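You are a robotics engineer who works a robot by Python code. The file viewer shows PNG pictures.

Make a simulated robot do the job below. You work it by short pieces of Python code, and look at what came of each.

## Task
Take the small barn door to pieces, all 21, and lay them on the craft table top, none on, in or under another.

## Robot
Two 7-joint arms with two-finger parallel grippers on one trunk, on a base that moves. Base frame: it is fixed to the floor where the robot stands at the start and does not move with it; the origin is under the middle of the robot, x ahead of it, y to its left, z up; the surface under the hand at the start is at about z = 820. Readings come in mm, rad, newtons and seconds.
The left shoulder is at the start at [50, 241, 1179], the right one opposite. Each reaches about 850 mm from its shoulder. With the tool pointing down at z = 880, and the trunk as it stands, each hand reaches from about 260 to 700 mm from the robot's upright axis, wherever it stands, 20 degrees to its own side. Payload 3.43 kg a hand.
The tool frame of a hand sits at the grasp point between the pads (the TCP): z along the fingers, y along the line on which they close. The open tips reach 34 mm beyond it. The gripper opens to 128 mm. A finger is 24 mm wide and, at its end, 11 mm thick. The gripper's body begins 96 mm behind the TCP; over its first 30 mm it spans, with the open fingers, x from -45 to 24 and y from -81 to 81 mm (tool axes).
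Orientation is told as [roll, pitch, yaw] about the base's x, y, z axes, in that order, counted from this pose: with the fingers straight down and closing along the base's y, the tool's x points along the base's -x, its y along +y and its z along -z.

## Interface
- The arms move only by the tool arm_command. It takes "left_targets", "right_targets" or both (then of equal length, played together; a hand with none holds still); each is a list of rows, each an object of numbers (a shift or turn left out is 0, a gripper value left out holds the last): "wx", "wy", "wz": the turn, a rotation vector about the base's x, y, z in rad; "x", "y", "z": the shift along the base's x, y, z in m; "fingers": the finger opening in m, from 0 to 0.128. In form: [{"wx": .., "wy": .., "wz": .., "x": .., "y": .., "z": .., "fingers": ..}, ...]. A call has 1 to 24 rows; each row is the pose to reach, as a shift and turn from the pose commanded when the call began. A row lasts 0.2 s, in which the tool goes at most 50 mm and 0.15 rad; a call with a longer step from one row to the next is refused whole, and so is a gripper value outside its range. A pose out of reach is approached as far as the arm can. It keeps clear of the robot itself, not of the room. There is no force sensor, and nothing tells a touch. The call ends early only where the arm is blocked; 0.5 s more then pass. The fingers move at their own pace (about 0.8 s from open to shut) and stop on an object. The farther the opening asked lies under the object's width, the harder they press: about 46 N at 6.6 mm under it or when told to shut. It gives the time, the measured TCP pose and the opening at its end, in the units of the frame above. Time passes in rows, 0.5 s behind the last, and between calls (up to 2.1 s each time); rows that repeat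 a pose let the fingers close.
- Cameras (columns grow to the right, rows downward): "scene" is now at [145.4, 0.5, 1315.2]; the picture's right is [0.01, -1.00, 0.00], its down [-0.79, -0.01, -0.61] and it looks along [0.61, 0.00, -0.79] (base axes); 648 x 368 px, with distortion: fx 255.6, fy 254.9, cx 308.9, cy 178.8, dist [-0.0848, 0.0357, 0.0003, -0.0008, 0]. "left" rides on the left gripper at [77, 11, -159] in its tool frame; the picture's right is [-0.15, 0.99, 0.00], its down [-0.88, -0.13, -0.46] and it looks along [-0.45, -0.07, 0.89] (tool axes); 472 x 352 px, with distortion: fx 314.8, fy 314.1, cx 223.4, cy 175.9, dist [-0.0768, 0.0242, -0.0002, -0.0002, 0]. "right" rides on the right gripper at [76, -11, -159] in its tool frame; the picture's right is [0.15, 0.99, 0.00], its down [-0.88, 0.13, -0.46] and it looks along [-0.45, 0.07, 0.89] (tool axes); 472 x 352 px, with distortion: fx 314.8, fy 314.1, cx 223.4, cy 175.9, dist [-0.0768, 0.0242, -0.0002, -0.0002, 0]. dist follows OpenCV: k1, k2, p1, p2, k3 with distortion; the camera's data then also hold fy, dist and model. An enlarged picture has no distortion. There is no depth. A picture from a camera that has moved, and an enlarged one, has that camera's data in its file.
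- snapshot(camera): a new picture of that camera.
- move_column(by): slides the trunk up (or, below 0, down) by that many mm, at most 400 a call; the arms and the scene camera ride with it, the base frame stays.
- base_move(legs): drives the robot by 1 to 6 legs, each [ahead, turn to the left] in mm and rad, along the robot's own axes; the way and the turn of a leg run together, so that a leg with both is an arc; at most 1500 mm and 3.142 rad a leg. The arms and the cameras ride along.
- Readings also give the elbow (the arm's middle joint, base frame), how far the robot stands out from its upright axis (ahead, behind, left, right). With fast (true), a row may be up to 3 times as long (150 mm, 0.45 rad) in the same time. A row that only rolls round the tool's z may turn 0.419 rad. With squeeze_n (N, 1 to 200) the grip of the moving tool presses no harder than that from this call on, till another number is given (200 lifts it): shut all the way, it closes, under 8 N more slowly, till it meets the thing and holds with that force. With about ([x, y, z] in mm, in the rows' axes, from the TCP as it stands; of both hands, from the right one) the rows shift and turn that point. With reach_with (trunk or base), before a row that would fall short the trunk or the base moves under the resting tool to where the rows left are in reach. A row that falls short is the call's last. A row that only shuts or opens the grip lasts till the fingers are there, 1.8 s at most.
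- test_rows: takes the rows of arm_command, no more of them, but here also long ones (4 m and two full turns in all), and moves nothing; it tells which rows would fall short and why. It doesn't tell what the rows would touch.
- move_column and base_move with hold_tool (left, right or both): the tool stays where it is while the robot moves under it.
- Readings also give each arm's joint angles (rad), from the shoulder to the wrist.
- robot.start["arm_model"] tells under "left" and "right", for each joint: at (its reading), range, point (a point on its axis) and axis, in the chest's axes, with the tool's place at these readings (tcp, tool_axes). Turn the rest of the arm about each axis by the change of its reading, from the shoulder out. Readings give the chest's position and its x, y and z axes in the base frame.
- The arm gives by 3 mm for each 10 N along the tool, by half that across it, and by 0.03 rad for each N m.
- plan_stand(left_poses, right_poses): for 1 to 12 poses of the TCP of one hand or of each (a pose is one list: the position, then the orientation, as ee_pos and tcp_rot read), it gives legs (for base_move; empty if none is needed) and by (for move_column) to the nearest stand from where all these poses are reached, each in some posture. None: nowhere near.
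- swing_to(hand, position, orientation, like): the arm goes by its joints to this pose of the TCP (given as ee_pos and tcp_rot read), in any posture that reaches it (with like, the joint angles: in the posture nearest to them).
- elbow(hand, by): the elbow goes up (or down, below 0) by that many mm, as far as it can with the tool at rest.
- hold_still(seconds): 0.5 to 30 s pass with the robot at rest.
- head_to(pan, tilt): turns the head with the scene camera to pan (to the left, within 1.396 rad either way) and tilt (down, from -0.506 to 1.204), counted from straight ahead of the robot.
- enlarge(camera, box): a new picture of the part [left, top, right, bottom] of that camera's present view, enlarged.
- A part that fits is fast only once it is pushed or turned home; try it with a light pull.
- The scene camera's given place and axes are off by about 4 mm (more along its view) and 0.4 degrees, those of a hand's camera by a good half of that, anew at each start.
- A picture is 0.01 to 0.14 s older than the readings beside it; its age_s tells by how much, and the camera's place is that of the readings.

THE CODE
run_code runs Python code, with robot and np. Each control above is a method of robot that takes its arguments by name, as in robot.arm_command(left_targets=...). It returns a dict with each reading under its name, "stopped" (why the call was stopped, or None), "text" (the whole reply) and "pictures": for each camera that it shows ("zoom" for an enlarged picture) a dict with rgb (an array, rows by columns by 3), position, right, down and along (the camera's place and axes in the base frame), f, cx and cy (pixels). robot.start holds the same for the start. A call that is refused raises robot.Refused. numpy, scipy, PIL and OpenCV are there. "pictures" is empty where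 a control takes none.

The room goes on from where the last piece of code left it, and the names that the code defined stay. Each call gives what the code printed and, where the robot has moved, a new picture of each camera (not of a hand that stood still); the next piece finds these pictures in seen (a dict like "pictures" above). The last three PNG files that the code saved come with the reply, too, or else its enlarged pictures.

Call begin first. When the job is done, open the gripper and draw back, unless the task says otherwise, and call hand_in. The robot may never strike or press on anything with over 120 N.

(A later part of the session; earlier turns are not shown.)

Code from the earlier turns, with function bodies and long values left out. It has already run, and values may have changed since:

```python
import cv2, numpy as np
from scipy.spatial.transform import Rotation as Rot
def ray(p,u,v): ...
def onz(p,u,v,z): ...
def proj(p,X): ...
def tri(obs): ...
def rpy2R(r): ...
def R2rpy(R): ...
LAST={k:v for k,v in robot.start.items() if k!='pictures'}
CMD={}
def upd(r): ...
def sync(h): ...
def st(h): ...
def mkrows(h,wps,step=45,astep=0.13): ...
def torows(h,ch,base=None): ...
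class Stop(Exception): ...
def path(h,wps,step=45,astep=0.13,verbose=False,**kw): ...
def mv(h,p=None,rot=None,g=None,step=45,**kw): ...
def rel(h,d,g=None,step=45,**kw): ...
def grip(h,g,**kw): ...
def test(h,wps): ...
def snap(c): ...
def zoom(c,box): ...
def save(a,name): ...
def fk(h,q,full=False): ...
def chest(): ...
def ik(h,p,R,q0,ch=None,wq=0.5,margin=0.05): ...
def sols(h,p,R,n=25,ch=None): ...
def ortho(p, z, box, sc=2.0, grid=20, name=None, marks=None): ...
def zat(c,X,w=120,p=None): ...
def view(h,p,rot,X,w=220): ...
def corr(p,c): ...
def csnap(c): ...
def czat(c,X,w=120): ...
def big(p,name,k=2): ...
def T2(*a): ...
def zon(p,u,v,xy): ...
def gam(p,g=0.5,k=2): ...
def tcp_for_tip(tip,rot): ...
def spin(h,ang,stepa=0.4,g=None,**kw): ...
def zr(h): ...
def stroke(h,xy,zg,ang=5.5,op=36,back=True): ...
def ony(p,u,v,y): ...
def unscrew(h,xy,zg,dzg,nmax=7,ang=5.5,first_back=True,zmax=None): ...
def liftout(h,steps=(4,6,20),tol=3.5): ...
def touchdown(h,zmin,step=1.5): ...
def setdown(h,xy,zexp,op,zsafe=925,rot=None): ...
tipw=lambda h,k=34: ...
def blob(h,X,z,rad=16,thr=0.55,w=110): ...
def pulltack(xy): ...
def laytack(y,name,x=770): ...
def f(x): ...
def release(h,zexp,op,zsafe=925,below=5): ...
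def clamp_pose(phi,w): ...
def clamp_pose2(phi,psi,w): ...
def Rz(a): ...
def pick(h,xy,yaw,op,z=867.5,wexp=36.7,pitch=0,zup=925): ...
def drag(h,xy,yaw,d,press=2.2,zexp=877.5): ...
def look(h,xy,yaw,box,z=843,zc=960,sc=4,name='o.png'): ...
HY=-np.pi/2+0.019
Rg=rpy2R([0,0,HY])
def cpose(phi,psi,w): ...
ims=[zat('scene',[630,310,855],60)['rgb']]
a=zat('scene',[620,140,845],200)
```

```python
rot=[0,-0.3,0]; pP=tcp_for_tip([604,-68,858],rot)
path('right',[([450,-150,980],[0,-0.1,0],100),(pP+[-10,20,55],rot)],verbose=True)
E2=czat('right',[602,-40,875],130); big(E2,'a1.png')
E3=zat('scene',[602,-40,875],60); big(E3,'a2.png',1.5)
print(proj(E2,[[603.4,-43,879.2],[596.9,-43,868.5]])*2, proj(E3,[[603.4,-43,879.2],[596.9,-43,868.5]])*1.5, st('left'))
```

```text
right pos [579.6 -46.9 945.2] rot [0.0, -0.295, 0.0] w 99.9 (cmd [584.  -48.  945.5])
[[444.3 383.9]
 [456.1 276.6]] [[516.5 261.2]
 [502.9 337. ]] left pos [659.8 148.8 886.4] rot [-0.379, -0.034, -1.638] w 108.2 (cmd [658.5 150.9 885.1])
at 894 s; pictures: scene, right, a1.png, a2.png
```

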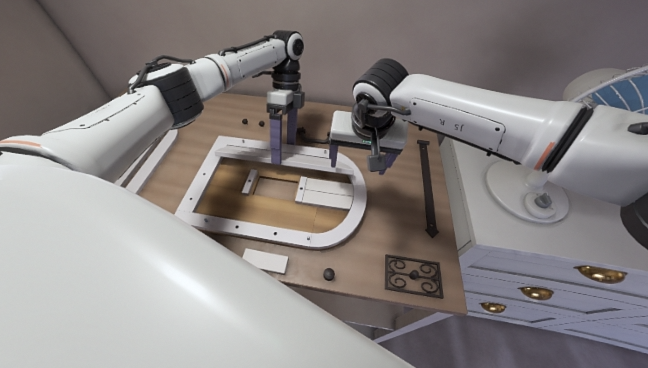

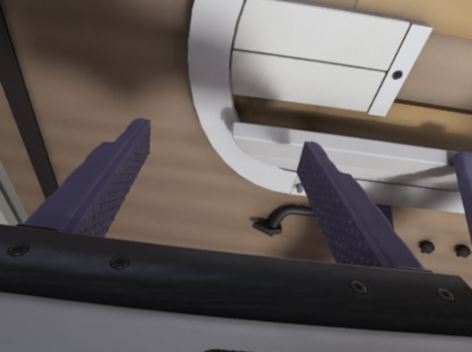

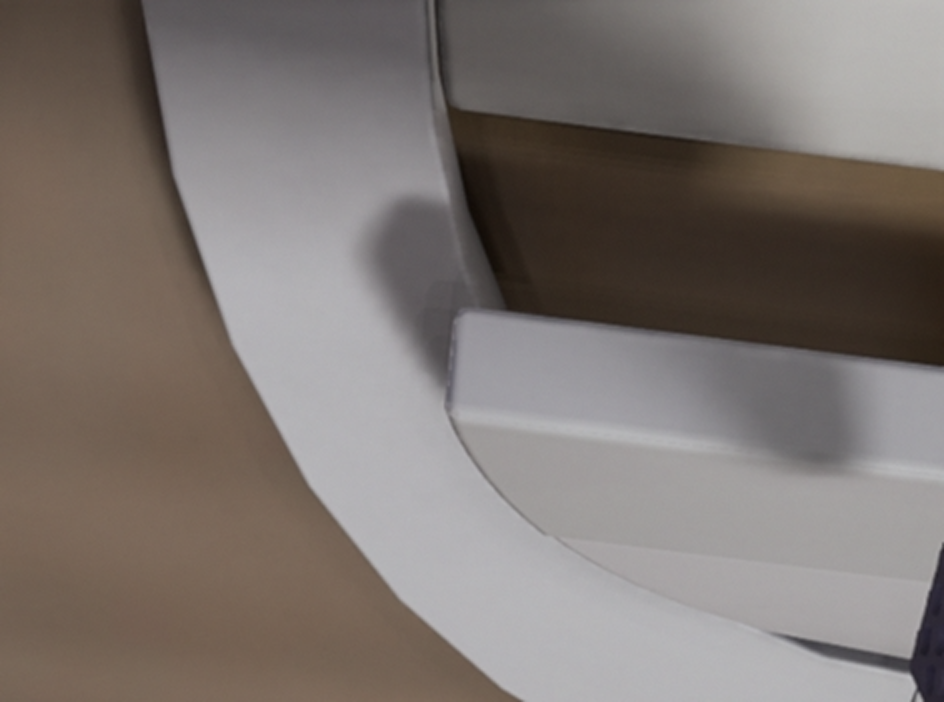

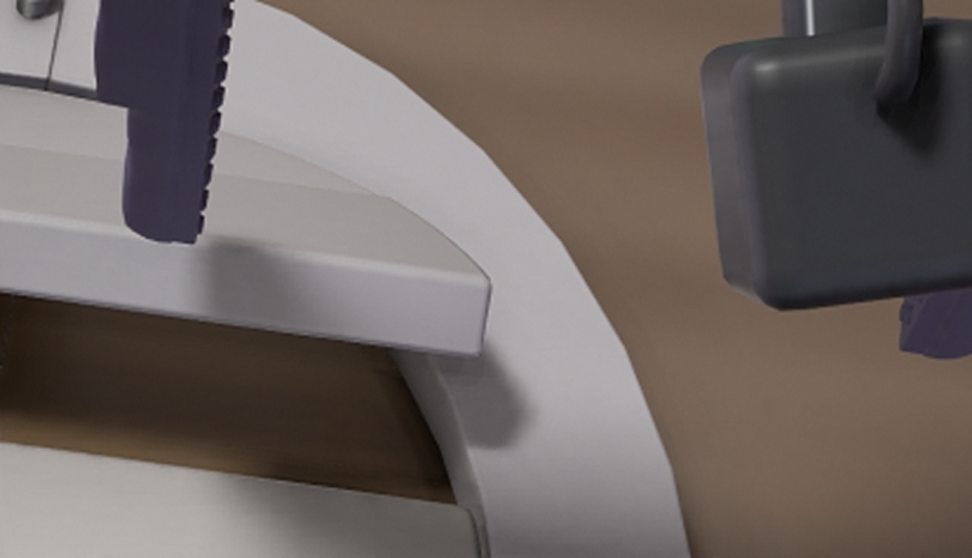

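```python
mv('right',pP+[0,0,50],g=0); path('right',[(None,None,0)]*2); mv('right',pP,step=12,verbose=True)
ims=[]
for y in (-54,-50,-46,-43):
    mv('right',[pP[0],y,pP[2]],step=3 if y==-54 else 2); print(st('right'),LAST['left_ee_pos'],LAST['left_gripper_width'])
    ims.append(zat('scene',[630,310,855],60)['rgb'])
    if LAST['left_gripper_width']<103: break
while len(ims)<4: ims.append(ims[-1])
save(np.vstack([np.hstack(ims[:2]),np.hstack(ims[2:])]),'a1.png')
```

```text
right pos [592.9 -67.4 891.1] rot [0.003, -0.294, 0.002] w 0.0 (cmd [594.  -68.  890.5])
right pos [594.8 -53.9 890.1] rot [0.003, -0.294, 0.002] w 0.0 (cmd [594.  -54.  890.5]) [660.0, 148.2, 886.5] 108.2
right pos [593.  -52.2 890.7] rot [-0.002, -0.294, -0.001] w 0.0 (cmd [594.  -50.  890.5]) [660.0, 148.2, 886.5] 108.2
right pos [595.  -52.2 891.5] rot [-0.006, -0.291, -0.002] w 0.0 (cmd [594.  -46.  890.5]) [661.5, 149.7, 886.1] 108.7
right pos [594.2 -48.7 890.4] rot [-0.006, -0.293, -0.004] w 0.0 (cmd [594.  -43.  890.5]) [661.5, 150.0, 886.3] 108.1
at 904 s; pictures: scene, right, a1.png
```

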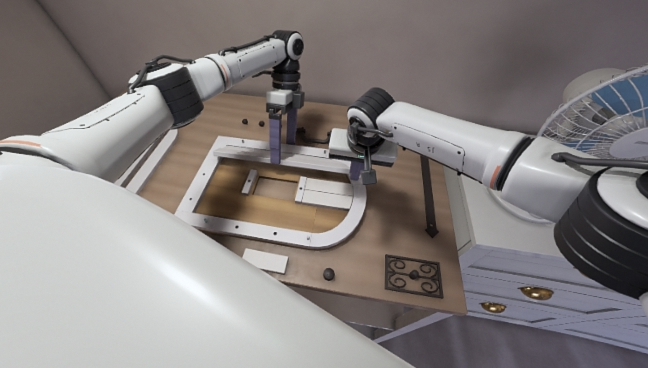

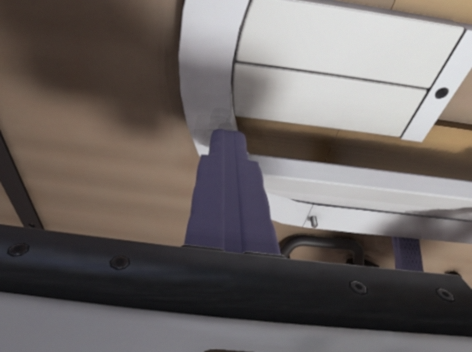

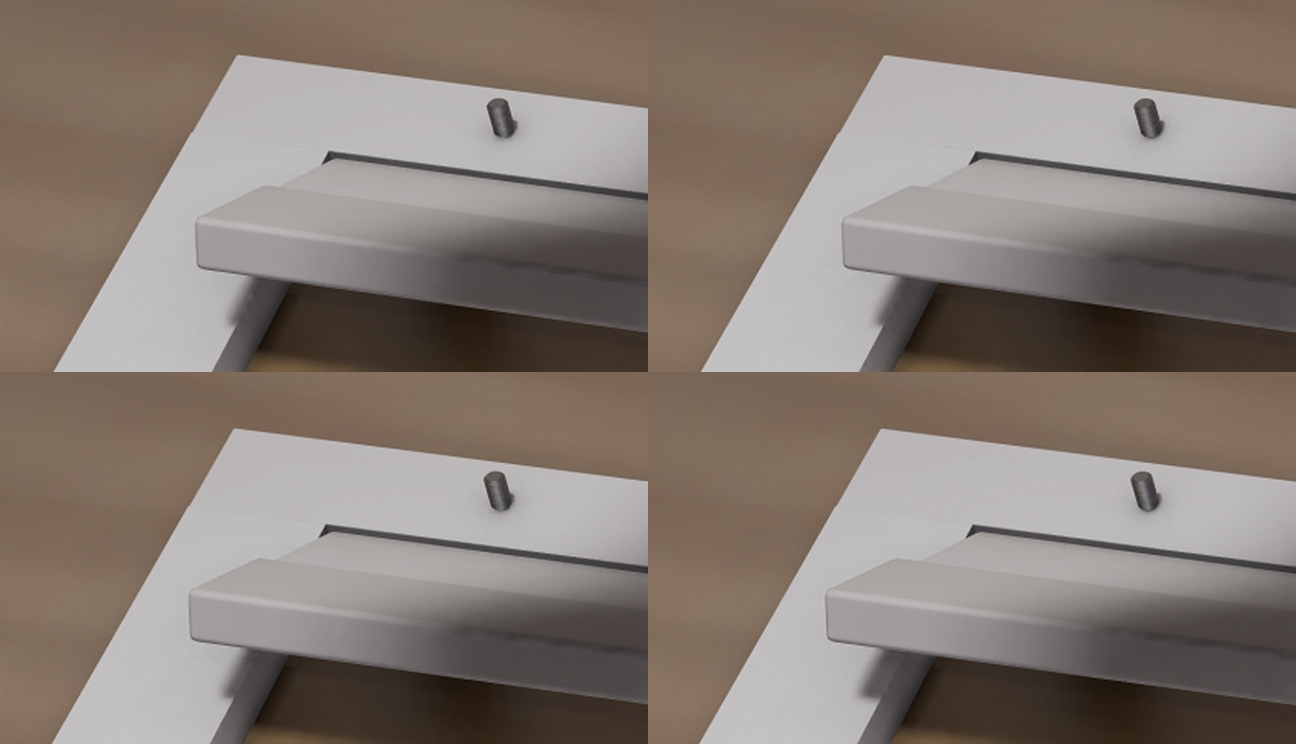

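```python
mv('right',[pP[0],-40,pP[2]],step=2); print(st('right'),LAST['left_gripper_width'])
mv('right',[pP[0],-60,pP[2]],step=7)
for phi in (0.35,0.31,0.27,0.23,0.19,0.15):
    w=LAST['left_gripper_width']
    if w<103: break
    p,Rq=cpose(phi,0.09,w); path('left',[(p,Rq,99)],astep=0.02); print(phi,st('left'))
a=zat('scene',[620,140,845],200); save(gam(a,1,1.5),'a1.png')
```

```text
right pos [593.1 -45.3 891.3] rot [-0.006, -0.293, -0.004] w 0.0 (cmd [594.  -40.  890.5]) 108.1
0.35 left pos [658.4 148.1 886.1] rot [-0.34, -0.023, -1.629] w 108.1 (cmd [656.5 149.9 883.6])
0.31 left pos [655.1 149.3 883.6] rot [-0.301, -0.018, -1.631] w 108.5 (cmd [654.6 149.9 881.9])
0.27 left pos [653.6 148.7 883.6] rot [-0.262, -0.022, -1.625] w 108.5 (cmd [652.6 149.9 880.3])
0.23 left pos [652.3 149.  881.5] rot [-0.222, -0.019, -1.623] w 109.2 (cmd [650.9 149.9 878.5])
0.19 left pos [650.6 147.7 880.1] rot [-0.184, -0.014, -1.625] w 109.2 (cmd [648.9 149.9 876.7])
0.15 left pos [648.3 148.6 876.4] rot [-0.144, -0.009, -1.627] w 109.6 (cmd [647.3 149.9 874.8])
at 914 s; pictures: scene, right, left, a1.png
```

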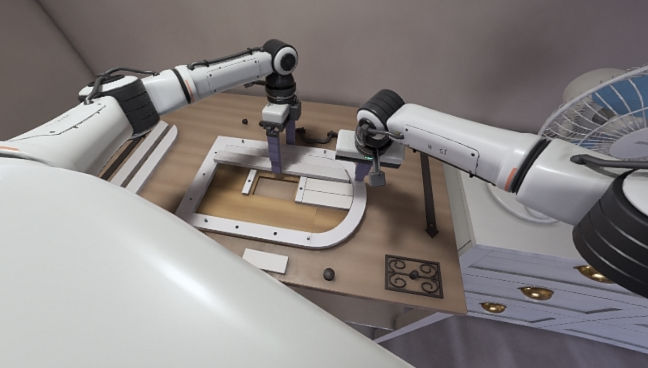

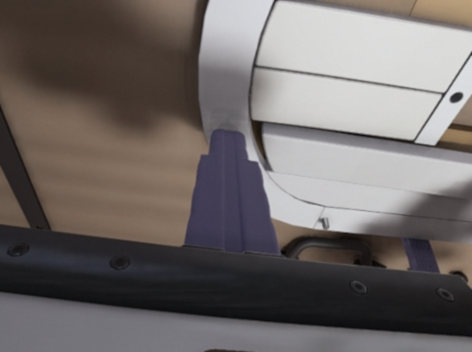

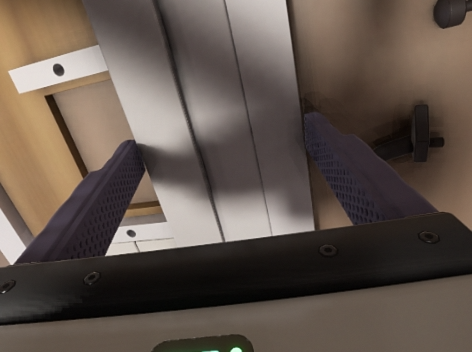

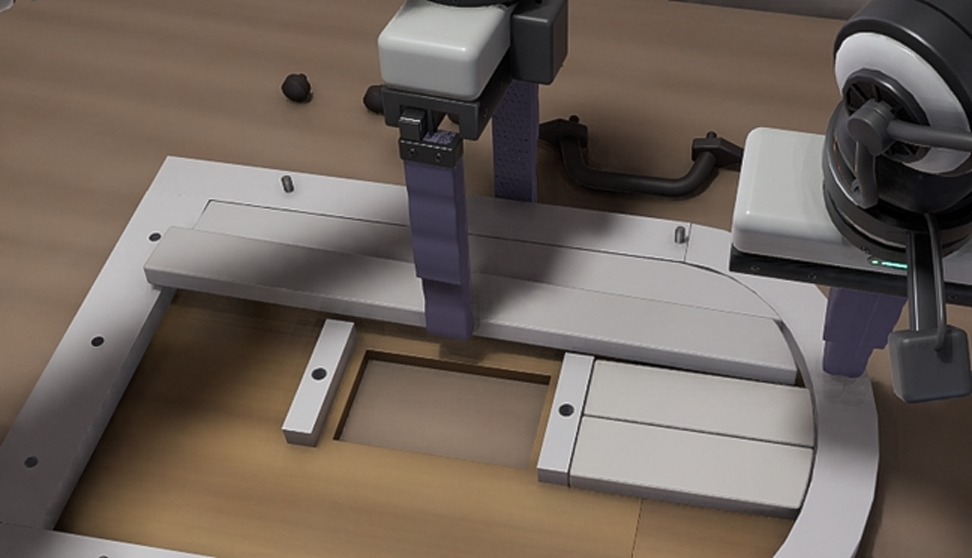

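```python
for phi in (0.12,0.09):
    p,Rq=cpose(phi,0.06,LAST['left_gripper_width']); path('left',[(p,Rq,99)],astep=0.02); print(phi,st('left'))
grip('left',118); path('left',[(None,None,118)]*2); rel('left',[0,0,25],step=8); rel('left',[0,0,30],squeeze_n=200)
rel('right',[-10,-15,50]); mv('right',[380,-220,1000],[0,0,-0.3])
a=look('left',(610,190),HY,(540,720,80,260),zc=950)
b=zat('scene',[620,140,845],200); save(gam(b,1,1.5),'a1.png')
```

```text
0.12 left pos [647.1 147.3 875.8] rot [-0.11, -0.008, -1.608] w 109.2 (cmd [645.8 148.3 873.3])
0.09 left pos [645.9 147.1 873.5] rot [-0.084, -0.002, -1.6] w 108.9 (cmd [644.9 148.3 871.8])
at 925 s; pictures: scene, right, left, o.png, a1.png
```

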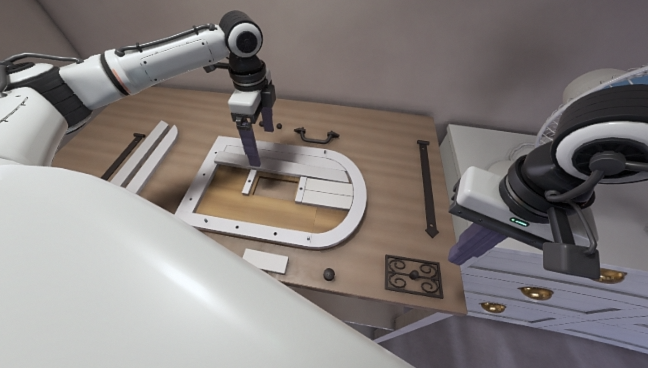

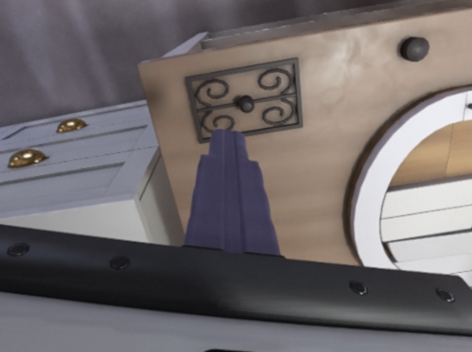

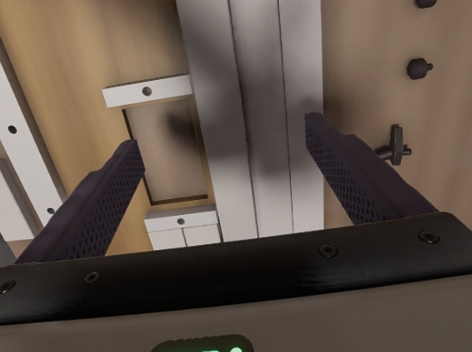

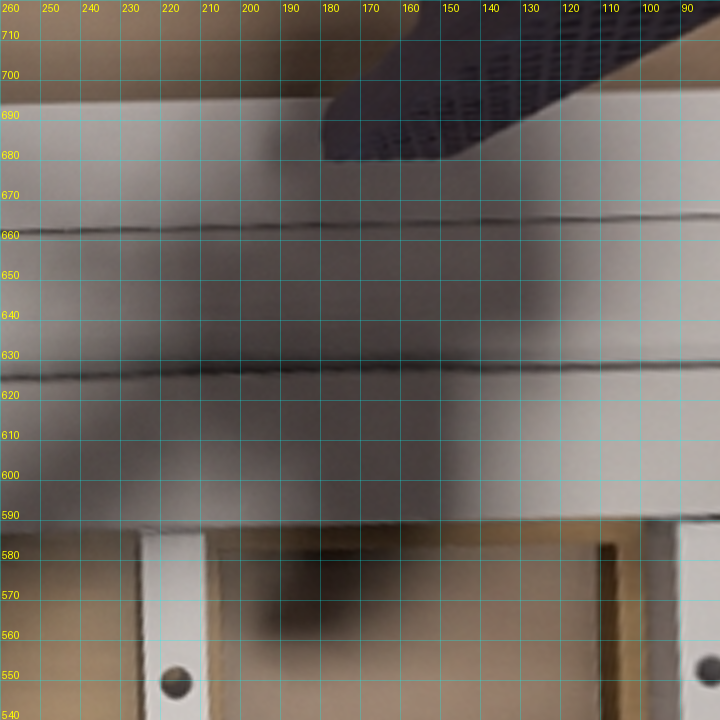

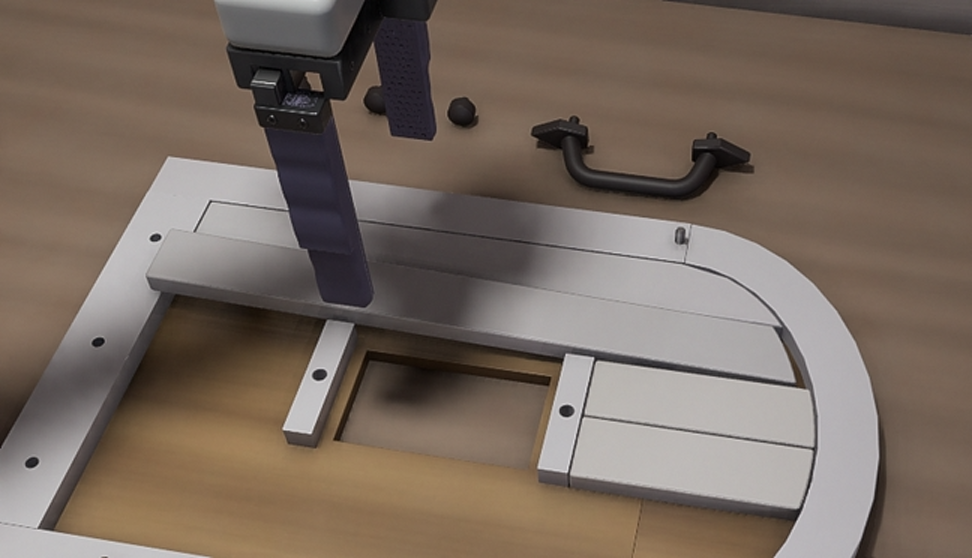

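```python
YD=0.019
pick('left',(608.3,165),HY,50,z=878.5,zup=935)
Rl=Rot.from_rotvec([-0.035,0,0]).as_matrix()@CMD['left'][1]; Rf=Rz(np.pi/2-YD)@Rl
print(test('left',[([595,330,935],Rz(0.8)@Rl),([585,464,930],Rf),([585,464,856],None)]))
path('left',[([595,330,935],Rz(0.8)@Rl),([585,464,930],Rf)],step=30,astep=0.1,verbose=True)
mv('left',[585,464,875],step=18)
release('left',860,46,below=6)
```

```text
left pos [609.  164.8 877.3] rot [0.002, -0.003, -1.552] w 49.7 (cmd [608.3 165.  878.5])
left pos [608.2 165.  877.6] rot [0.003, -0.003, -1.552] w 36.9 (cmd [608.3 165.  878.5])
lifted left pos [608.9 164.4 934.9] rot [0.002, -0.001, -1.552] w 36.9 (cmd [608.3 165.  935. ])
36.9
every row is in reach
left pos [585.3 463.4 927.5] rot [0.001, -0.036, 0.002] w 36.9 (cmd [585. 464. 930.])
touch [(864.0, 862.0), (862.5, 861.9), (861.0, 860.7), (859.5, 860.6), (858.0, 860.5)]
at 946 s; pictures: scene, left
```

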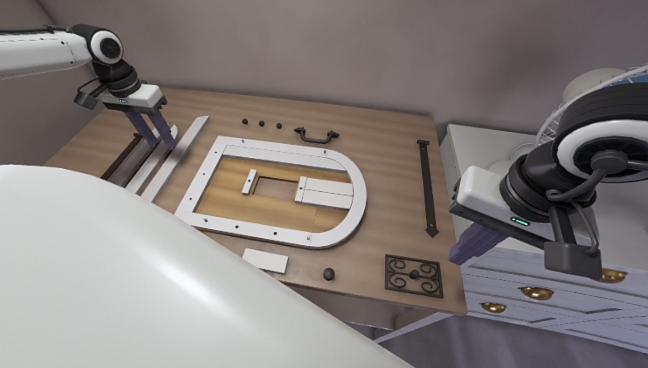

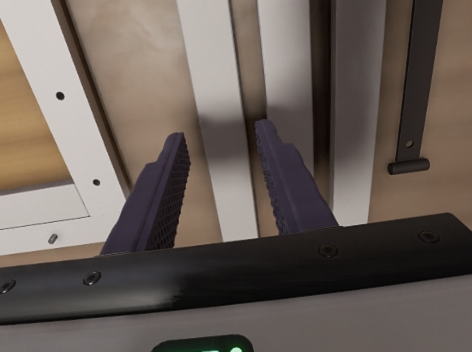

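```python
mv('left',[610,300,940],[0,0,-0.8])
drag('left',(646,160),HY,(-31,-0.6))
a=look('left',(615,175),HY,(540,720,80,260),zc=950)
```

```text
touch [(881.0, 878.4), (879.7, 877.3), (878.4, 877.3), (877.1, 877.3)]
left pos [615.6 158.4 878. ] rot [0.005, 0.0, -1.55] w 0.1 (cmd [615.  159.4 875.1])
at 958 s; pictures: scene, left, o.png
```

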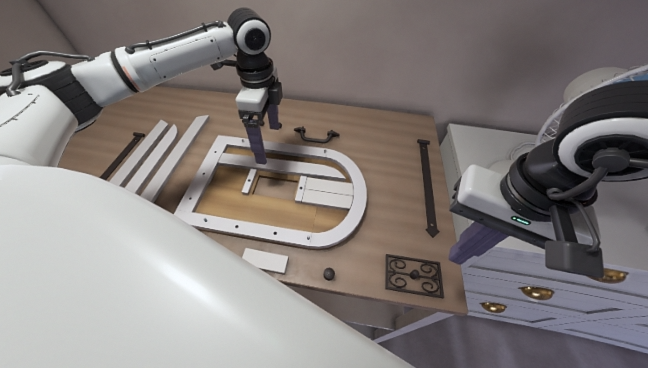

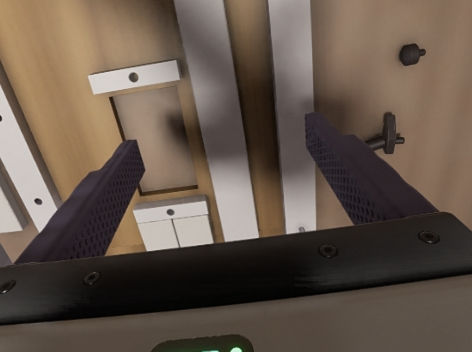

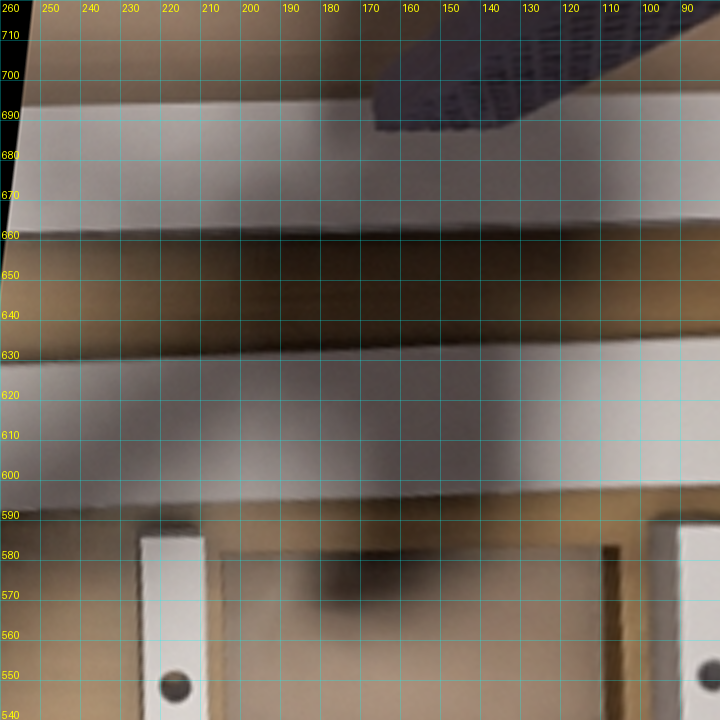

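```python
pick('left',(614.8,160),-np.pi/2+0.036,48,zup=935)
path('left',[([600,300,935],[0,0,-0.75]),([585,408,930],[0,0,0])],step=30,astep=0.1,verbose=True)
mv('left',[585,408,890],step=18,verbose=True)
a=csnap('left'); ortho(a,843,(480,720,330,500),4,grid=10,name='o.png')
```

```text
left pos [616.  159.9 865.9] rot [0.001, -0.002, -1.539] w 48.2 (cmd [614.8 160.  867.5])
left pos [615.5 159.3 865.9] rot [0.002, -0.002, -1.539] w 36.7 (cmd [614.8 160.  867.5])
lifted left pos [614.4 160.2 934. ] rot [0.001, -0.002, -1.539] w 36.7 (cmd [614.8 160.  935. ])
36.7
left pos [585.3 408.  927.9] rot [0.001, -0.003, 0.002] w 36.7 (cmd [585. 408. 930.])
left pos [585.2 407.1 887.3] rot [0.003, -0.003, 0.0] w 36.7 (cmd [585. 408. 890.])
at 972 s; pictures: scene, left, o.png
```

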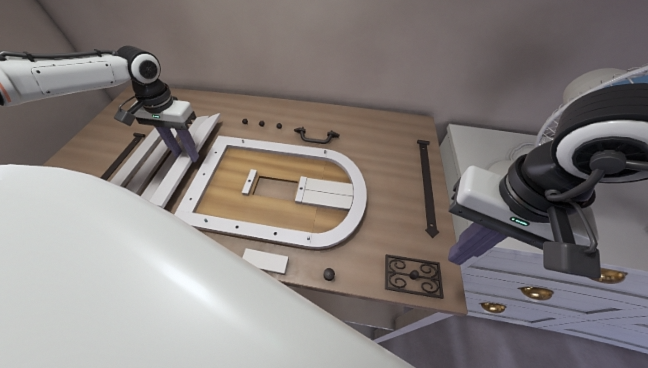

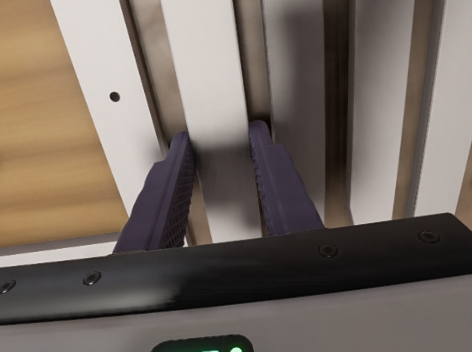

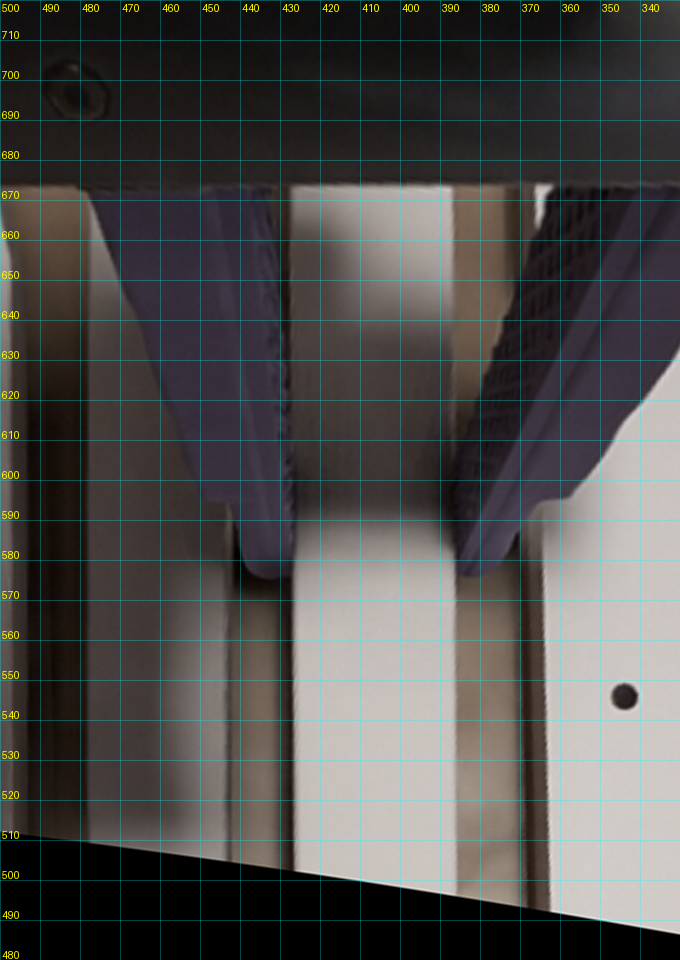

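```python
mv('left',[585,406,872],step=9)
release('left',856,44,below=6)
mv('left',[560,300,980],[0,0,-0.35])
r=upd(robot.base_move(legs=[[0,0.35]])); print(r['stopped'],r['robot x, y, heading'],r['stands out']); sync('left'); sync('right')
upd(robot.head_to(pan=0.1,tilt=0.95))
print(st('left'),st('right'))
HYR=-np.pi/2+0.019
print(test('right',[([500,-80,960],[0,0,-0.8]),([551,15,950],[0,0,HYR]),([551,15,865],None),([551,15,930],None),([600,-150,930],[0,0,0])]))
mv('right',[500,-80,960],[0,0,-0.8])
a=look('right',(551,25),HYR,(480,620,-70,110),zc=950)
```

```text
touch [(860.0, 856.9), (858.5, 857.1), (857.0, 856.8)]
None [49.3, 1.8, -0.011] [432.0, 280.0, 608.0, 442.0]
left pos [432.  452.4 978.8] rot [0.005, -0.002, -0.011] w 43.5 (cmd [432.1 452.5 978.8]) right pos [432.5 -96.1 999.8] rot [0.001, 0.002, 0.039] w 0.0 (cmd [432.5 -96.1 999.9])
every row is in reach
at 986 s; pictures: scene, right, left, o.png
```

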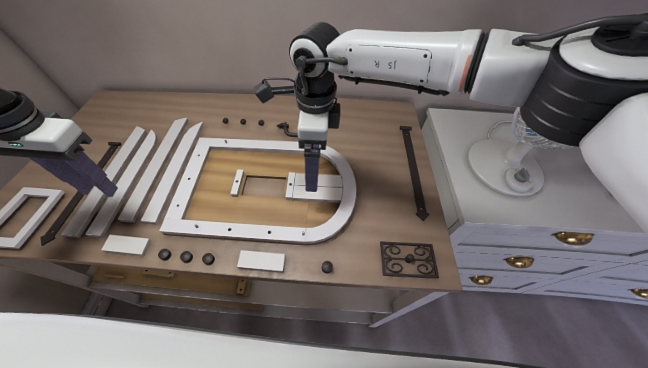

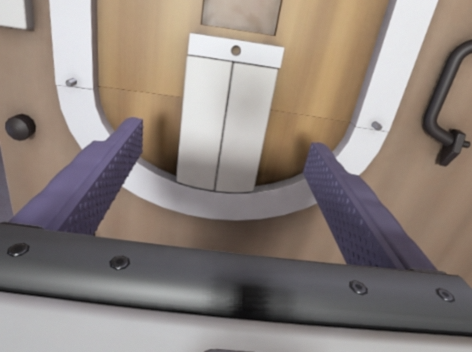

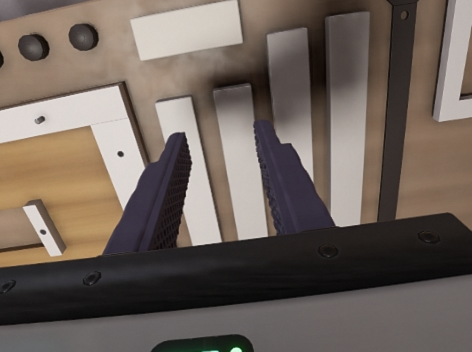

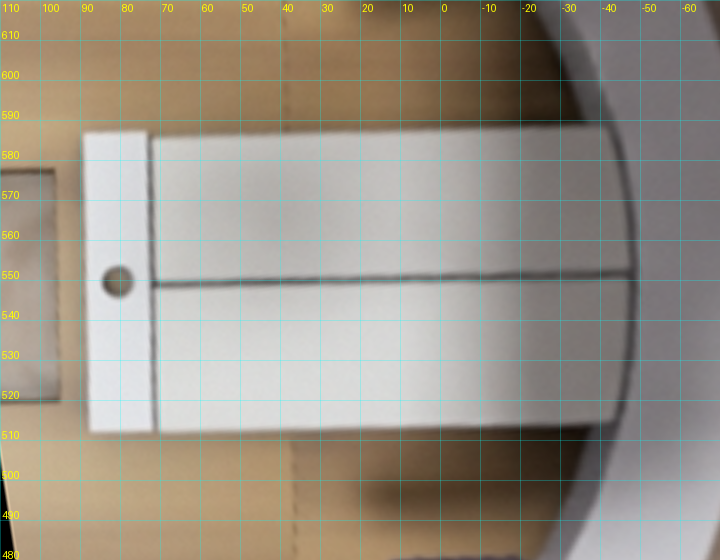

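```python
path('right',[(None,None,90)],squeeze_n=30)
pick('right',(550.4,13),-np.pi/2+0.021,90,z=866.5,wexp=73.5,zup=915)
z=zat('scene',[550,13,870],110)
```

```text
right pos [549.8  13.  867.8] rot [0.005, -0.003, -1.551] w 90.6 (cmd [550.4  13.  866.5])
right pos [549.8  13.  867.6] rot [0.005, -0.003, -1.551] w 74.0 (cmd [550.4  13.  866.5])
lifted right pos [551.3  13.9 914.6] rot [0.005, -0.003, -1.551] w 74.0 (cmd [550.4  13.  915. ])
74.0
at 1001 s; pictures: scene, right, 1351_zoom.png
```

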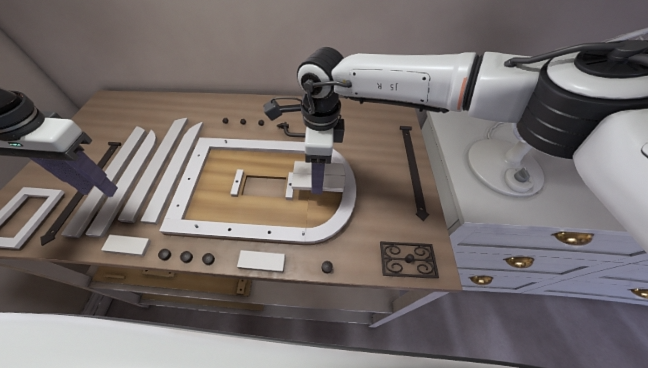

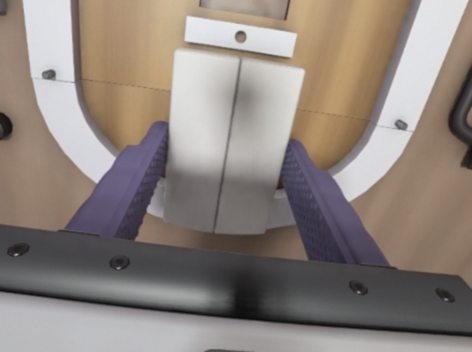

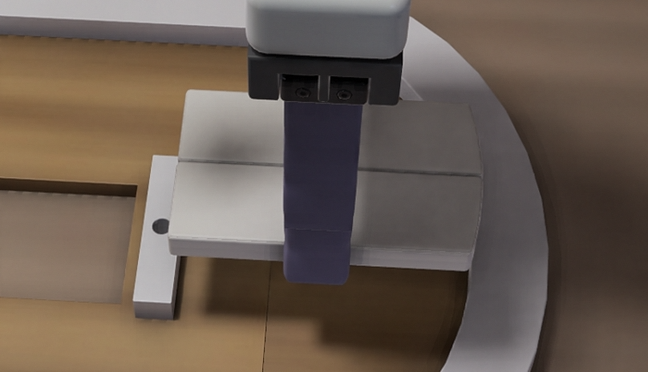

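```python
mv('right',[570,-160,912],[0,0,-np.pi/2],step=22,astep=0.05,verbose=True); mv('right',[570,-160,872],step=14)
release('right',856.5,88,below=6)
a=look('right',(570,-150),-np.pi/2,(490,660,-270,-60),z=832,zc=940)
```

```text
right pos [ 568.2 -159.9  911. ] rot [-0.001, 0.003, -1.566] w 74.0 (cmd [ 570. -160.  912.])
touch [(860.5, 860.7), (859.0, 858.5), (857.5, 856.8), (856.0, 856.6), (854.5, 856.3)]
at 1013 s; pictures: scene, right, o.png
```

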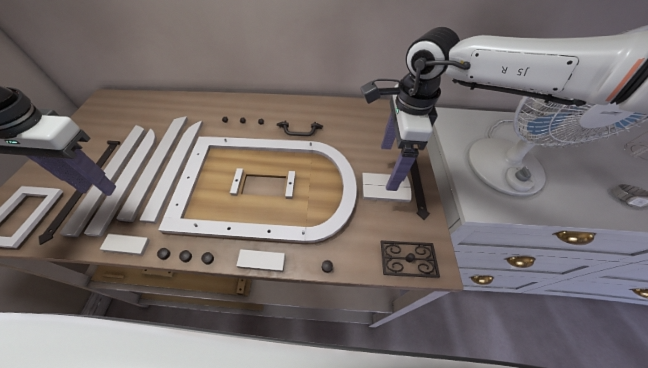

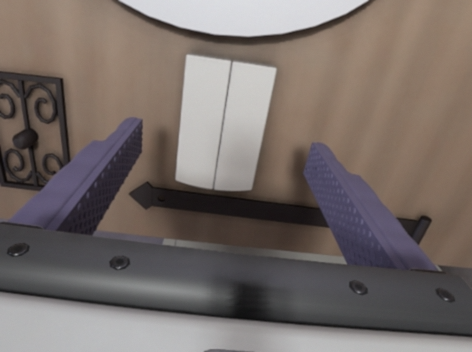

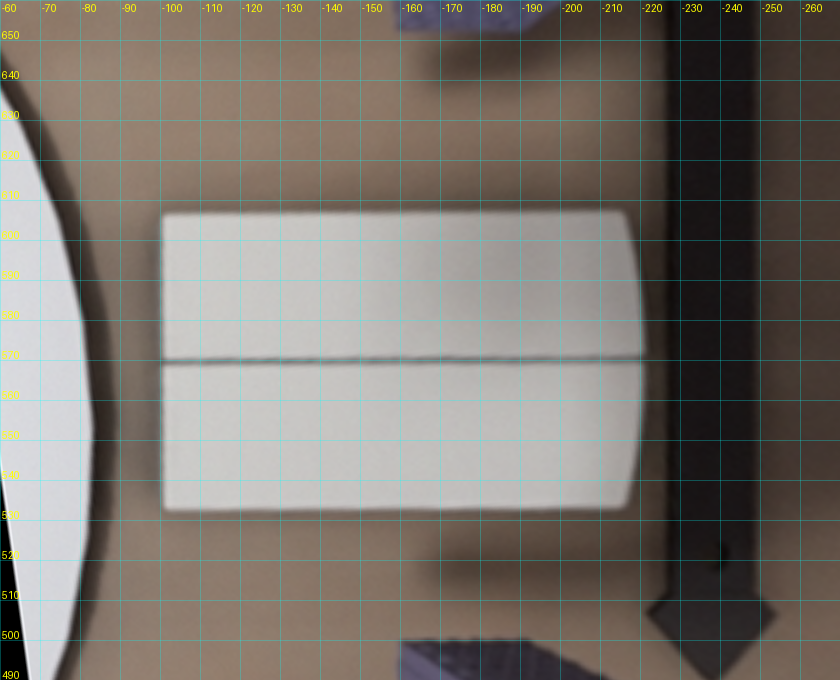

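```python
drag('right',(589,-160),-np.pi/2,(42,8),zexp=866.7)
a=look('right',(590,-150),-np.pi/2,(490,680,-270,-50),z=832,zc=950)
```

```text
touch [(870.2, 869.6), (868.9, 868.9), (867.6, 867.0), (866.3, 867.8), (865.0, 867.8)]
right pos [ 631.5 -152.6  868.1] rot [0.001, 0.0, -1.566] w 0.6 (cmd [ 631.  -152.   865.3])
at 1024 s; pictures: scene, right, o.png
```

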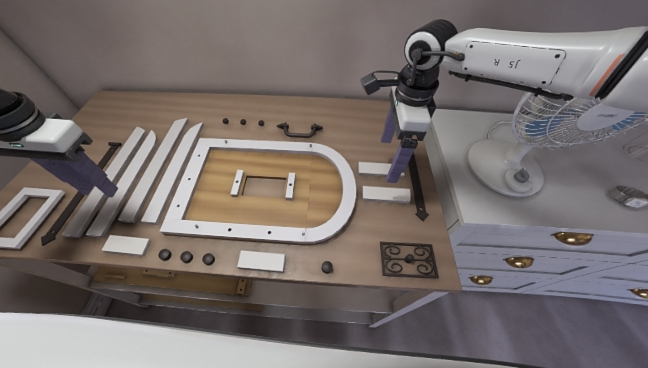

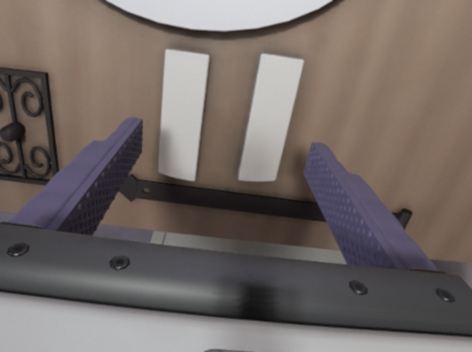

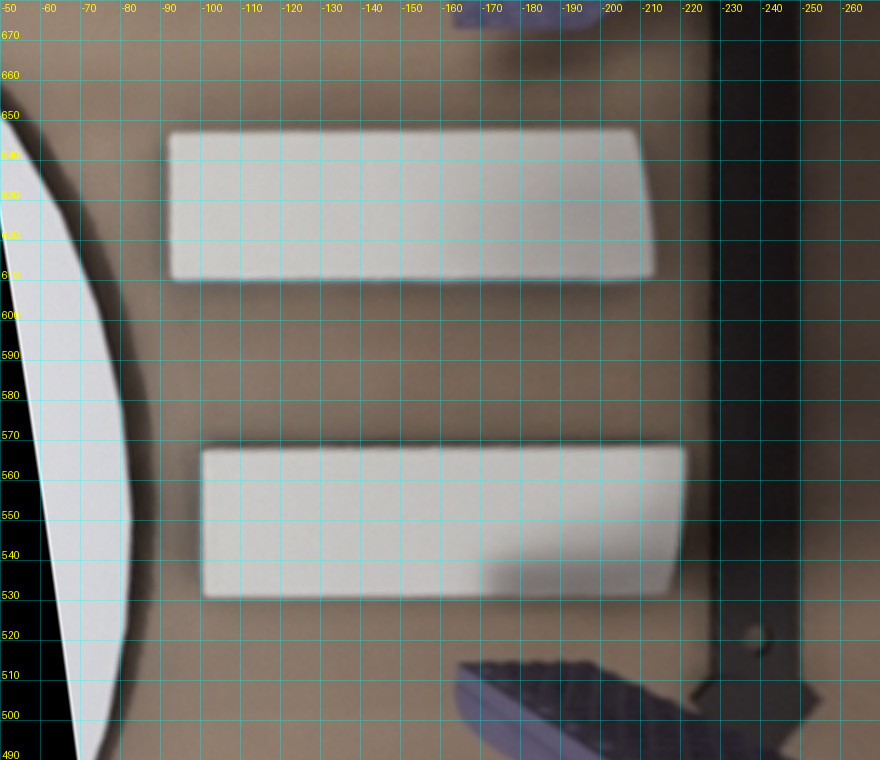

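```python
path('right',[([560,-150,1000],[0,0,-0.8],128),([360,-200,1040],[0,0,0])],squeeze_n=200,verbose=True)
mv('left',[450,560,1030],[0,0,0],g=128); path('left',[(None,None,128)]*2)
a=csnap('left'); ortho(a,828,(290,820,330,860),1.8,grid=50,name='o.png')
mv('left',[400,420,1080],[0,0,0],verbose=True); print(LAST['stands out'])
upd(robot.hold_still(seconds=3))
upd(robot.head_to(pan=0.1,tilt=0.95)); F=snap('scene')
z1=zoom('scene',[150,90,470,290]); big(z1,'a1.png',1.6)
upd(robot.head_to(pan=0.65,tilt=0.85)); z2=zoom('scene',[110,50,390,250]); big(z2,'a2.png',1.6)
upd(robot.head_to(pan=0.25,tilt=0.9))
```

```text
right pos [ 361.2 -199.3 1040.6] rot [-0.002, -0.003, 0.002] w 128.0 (cmd [ 360. -200. 1040.])
left pos [ 401.4  420.6 1081.9] rot [0.0, -0.003, 0.003] w 128.0 (cmd [ 400.  420. 1080.])
[392.0, 280.0, 612.0, 546.0]
at 1037 s; pictures: scene, right, left, o.png, a1.png, a2.png
```

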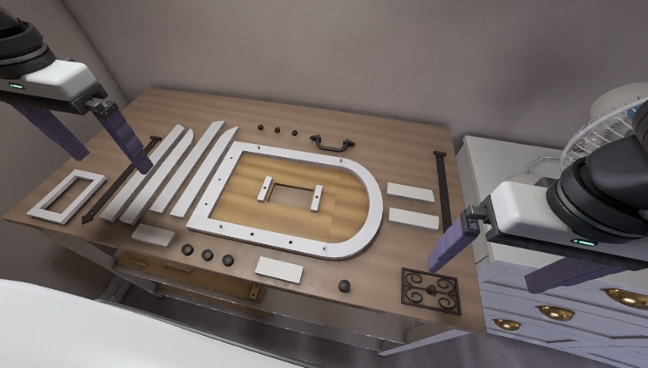

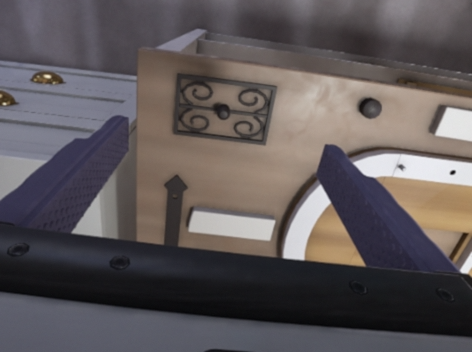

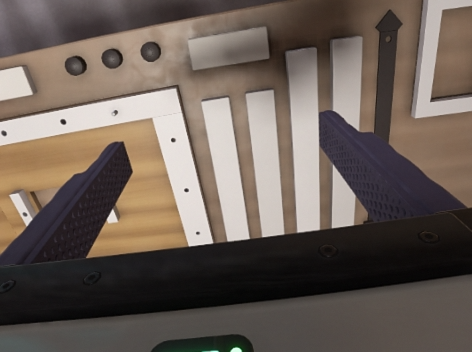

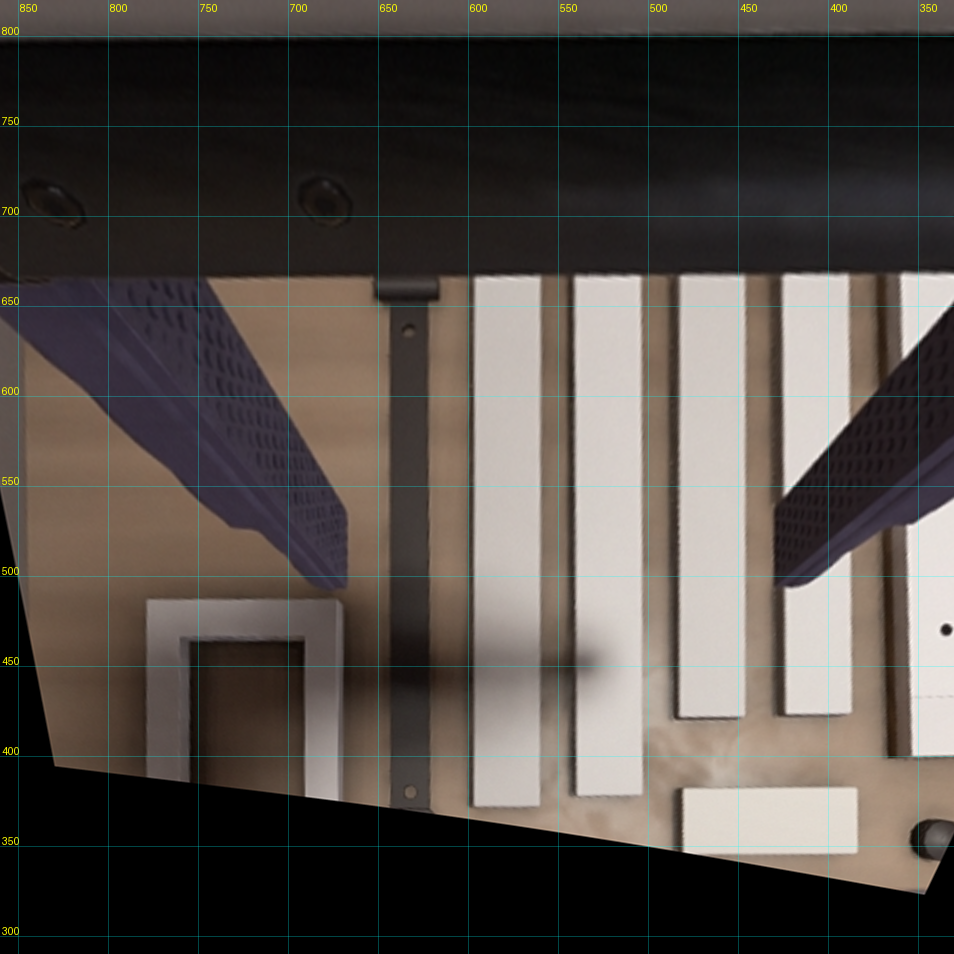

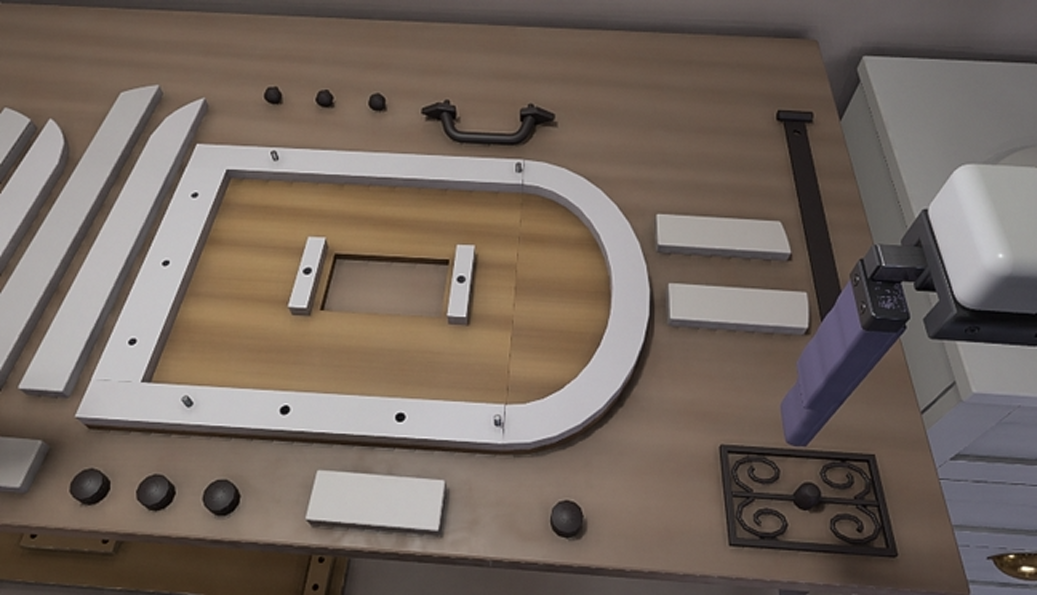

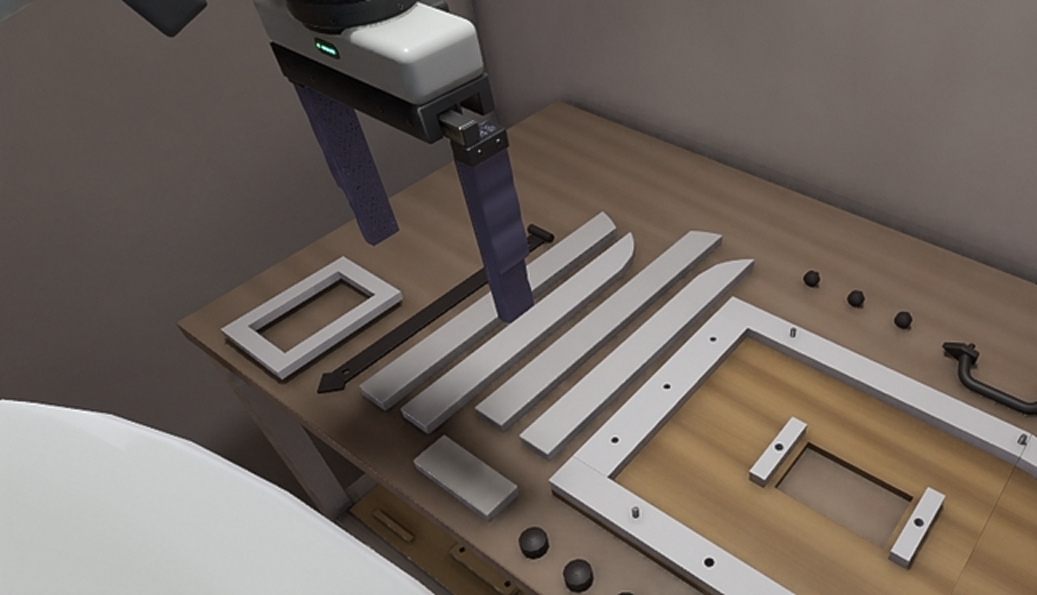

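Request:
hand_in()

```text
Handed in.
```

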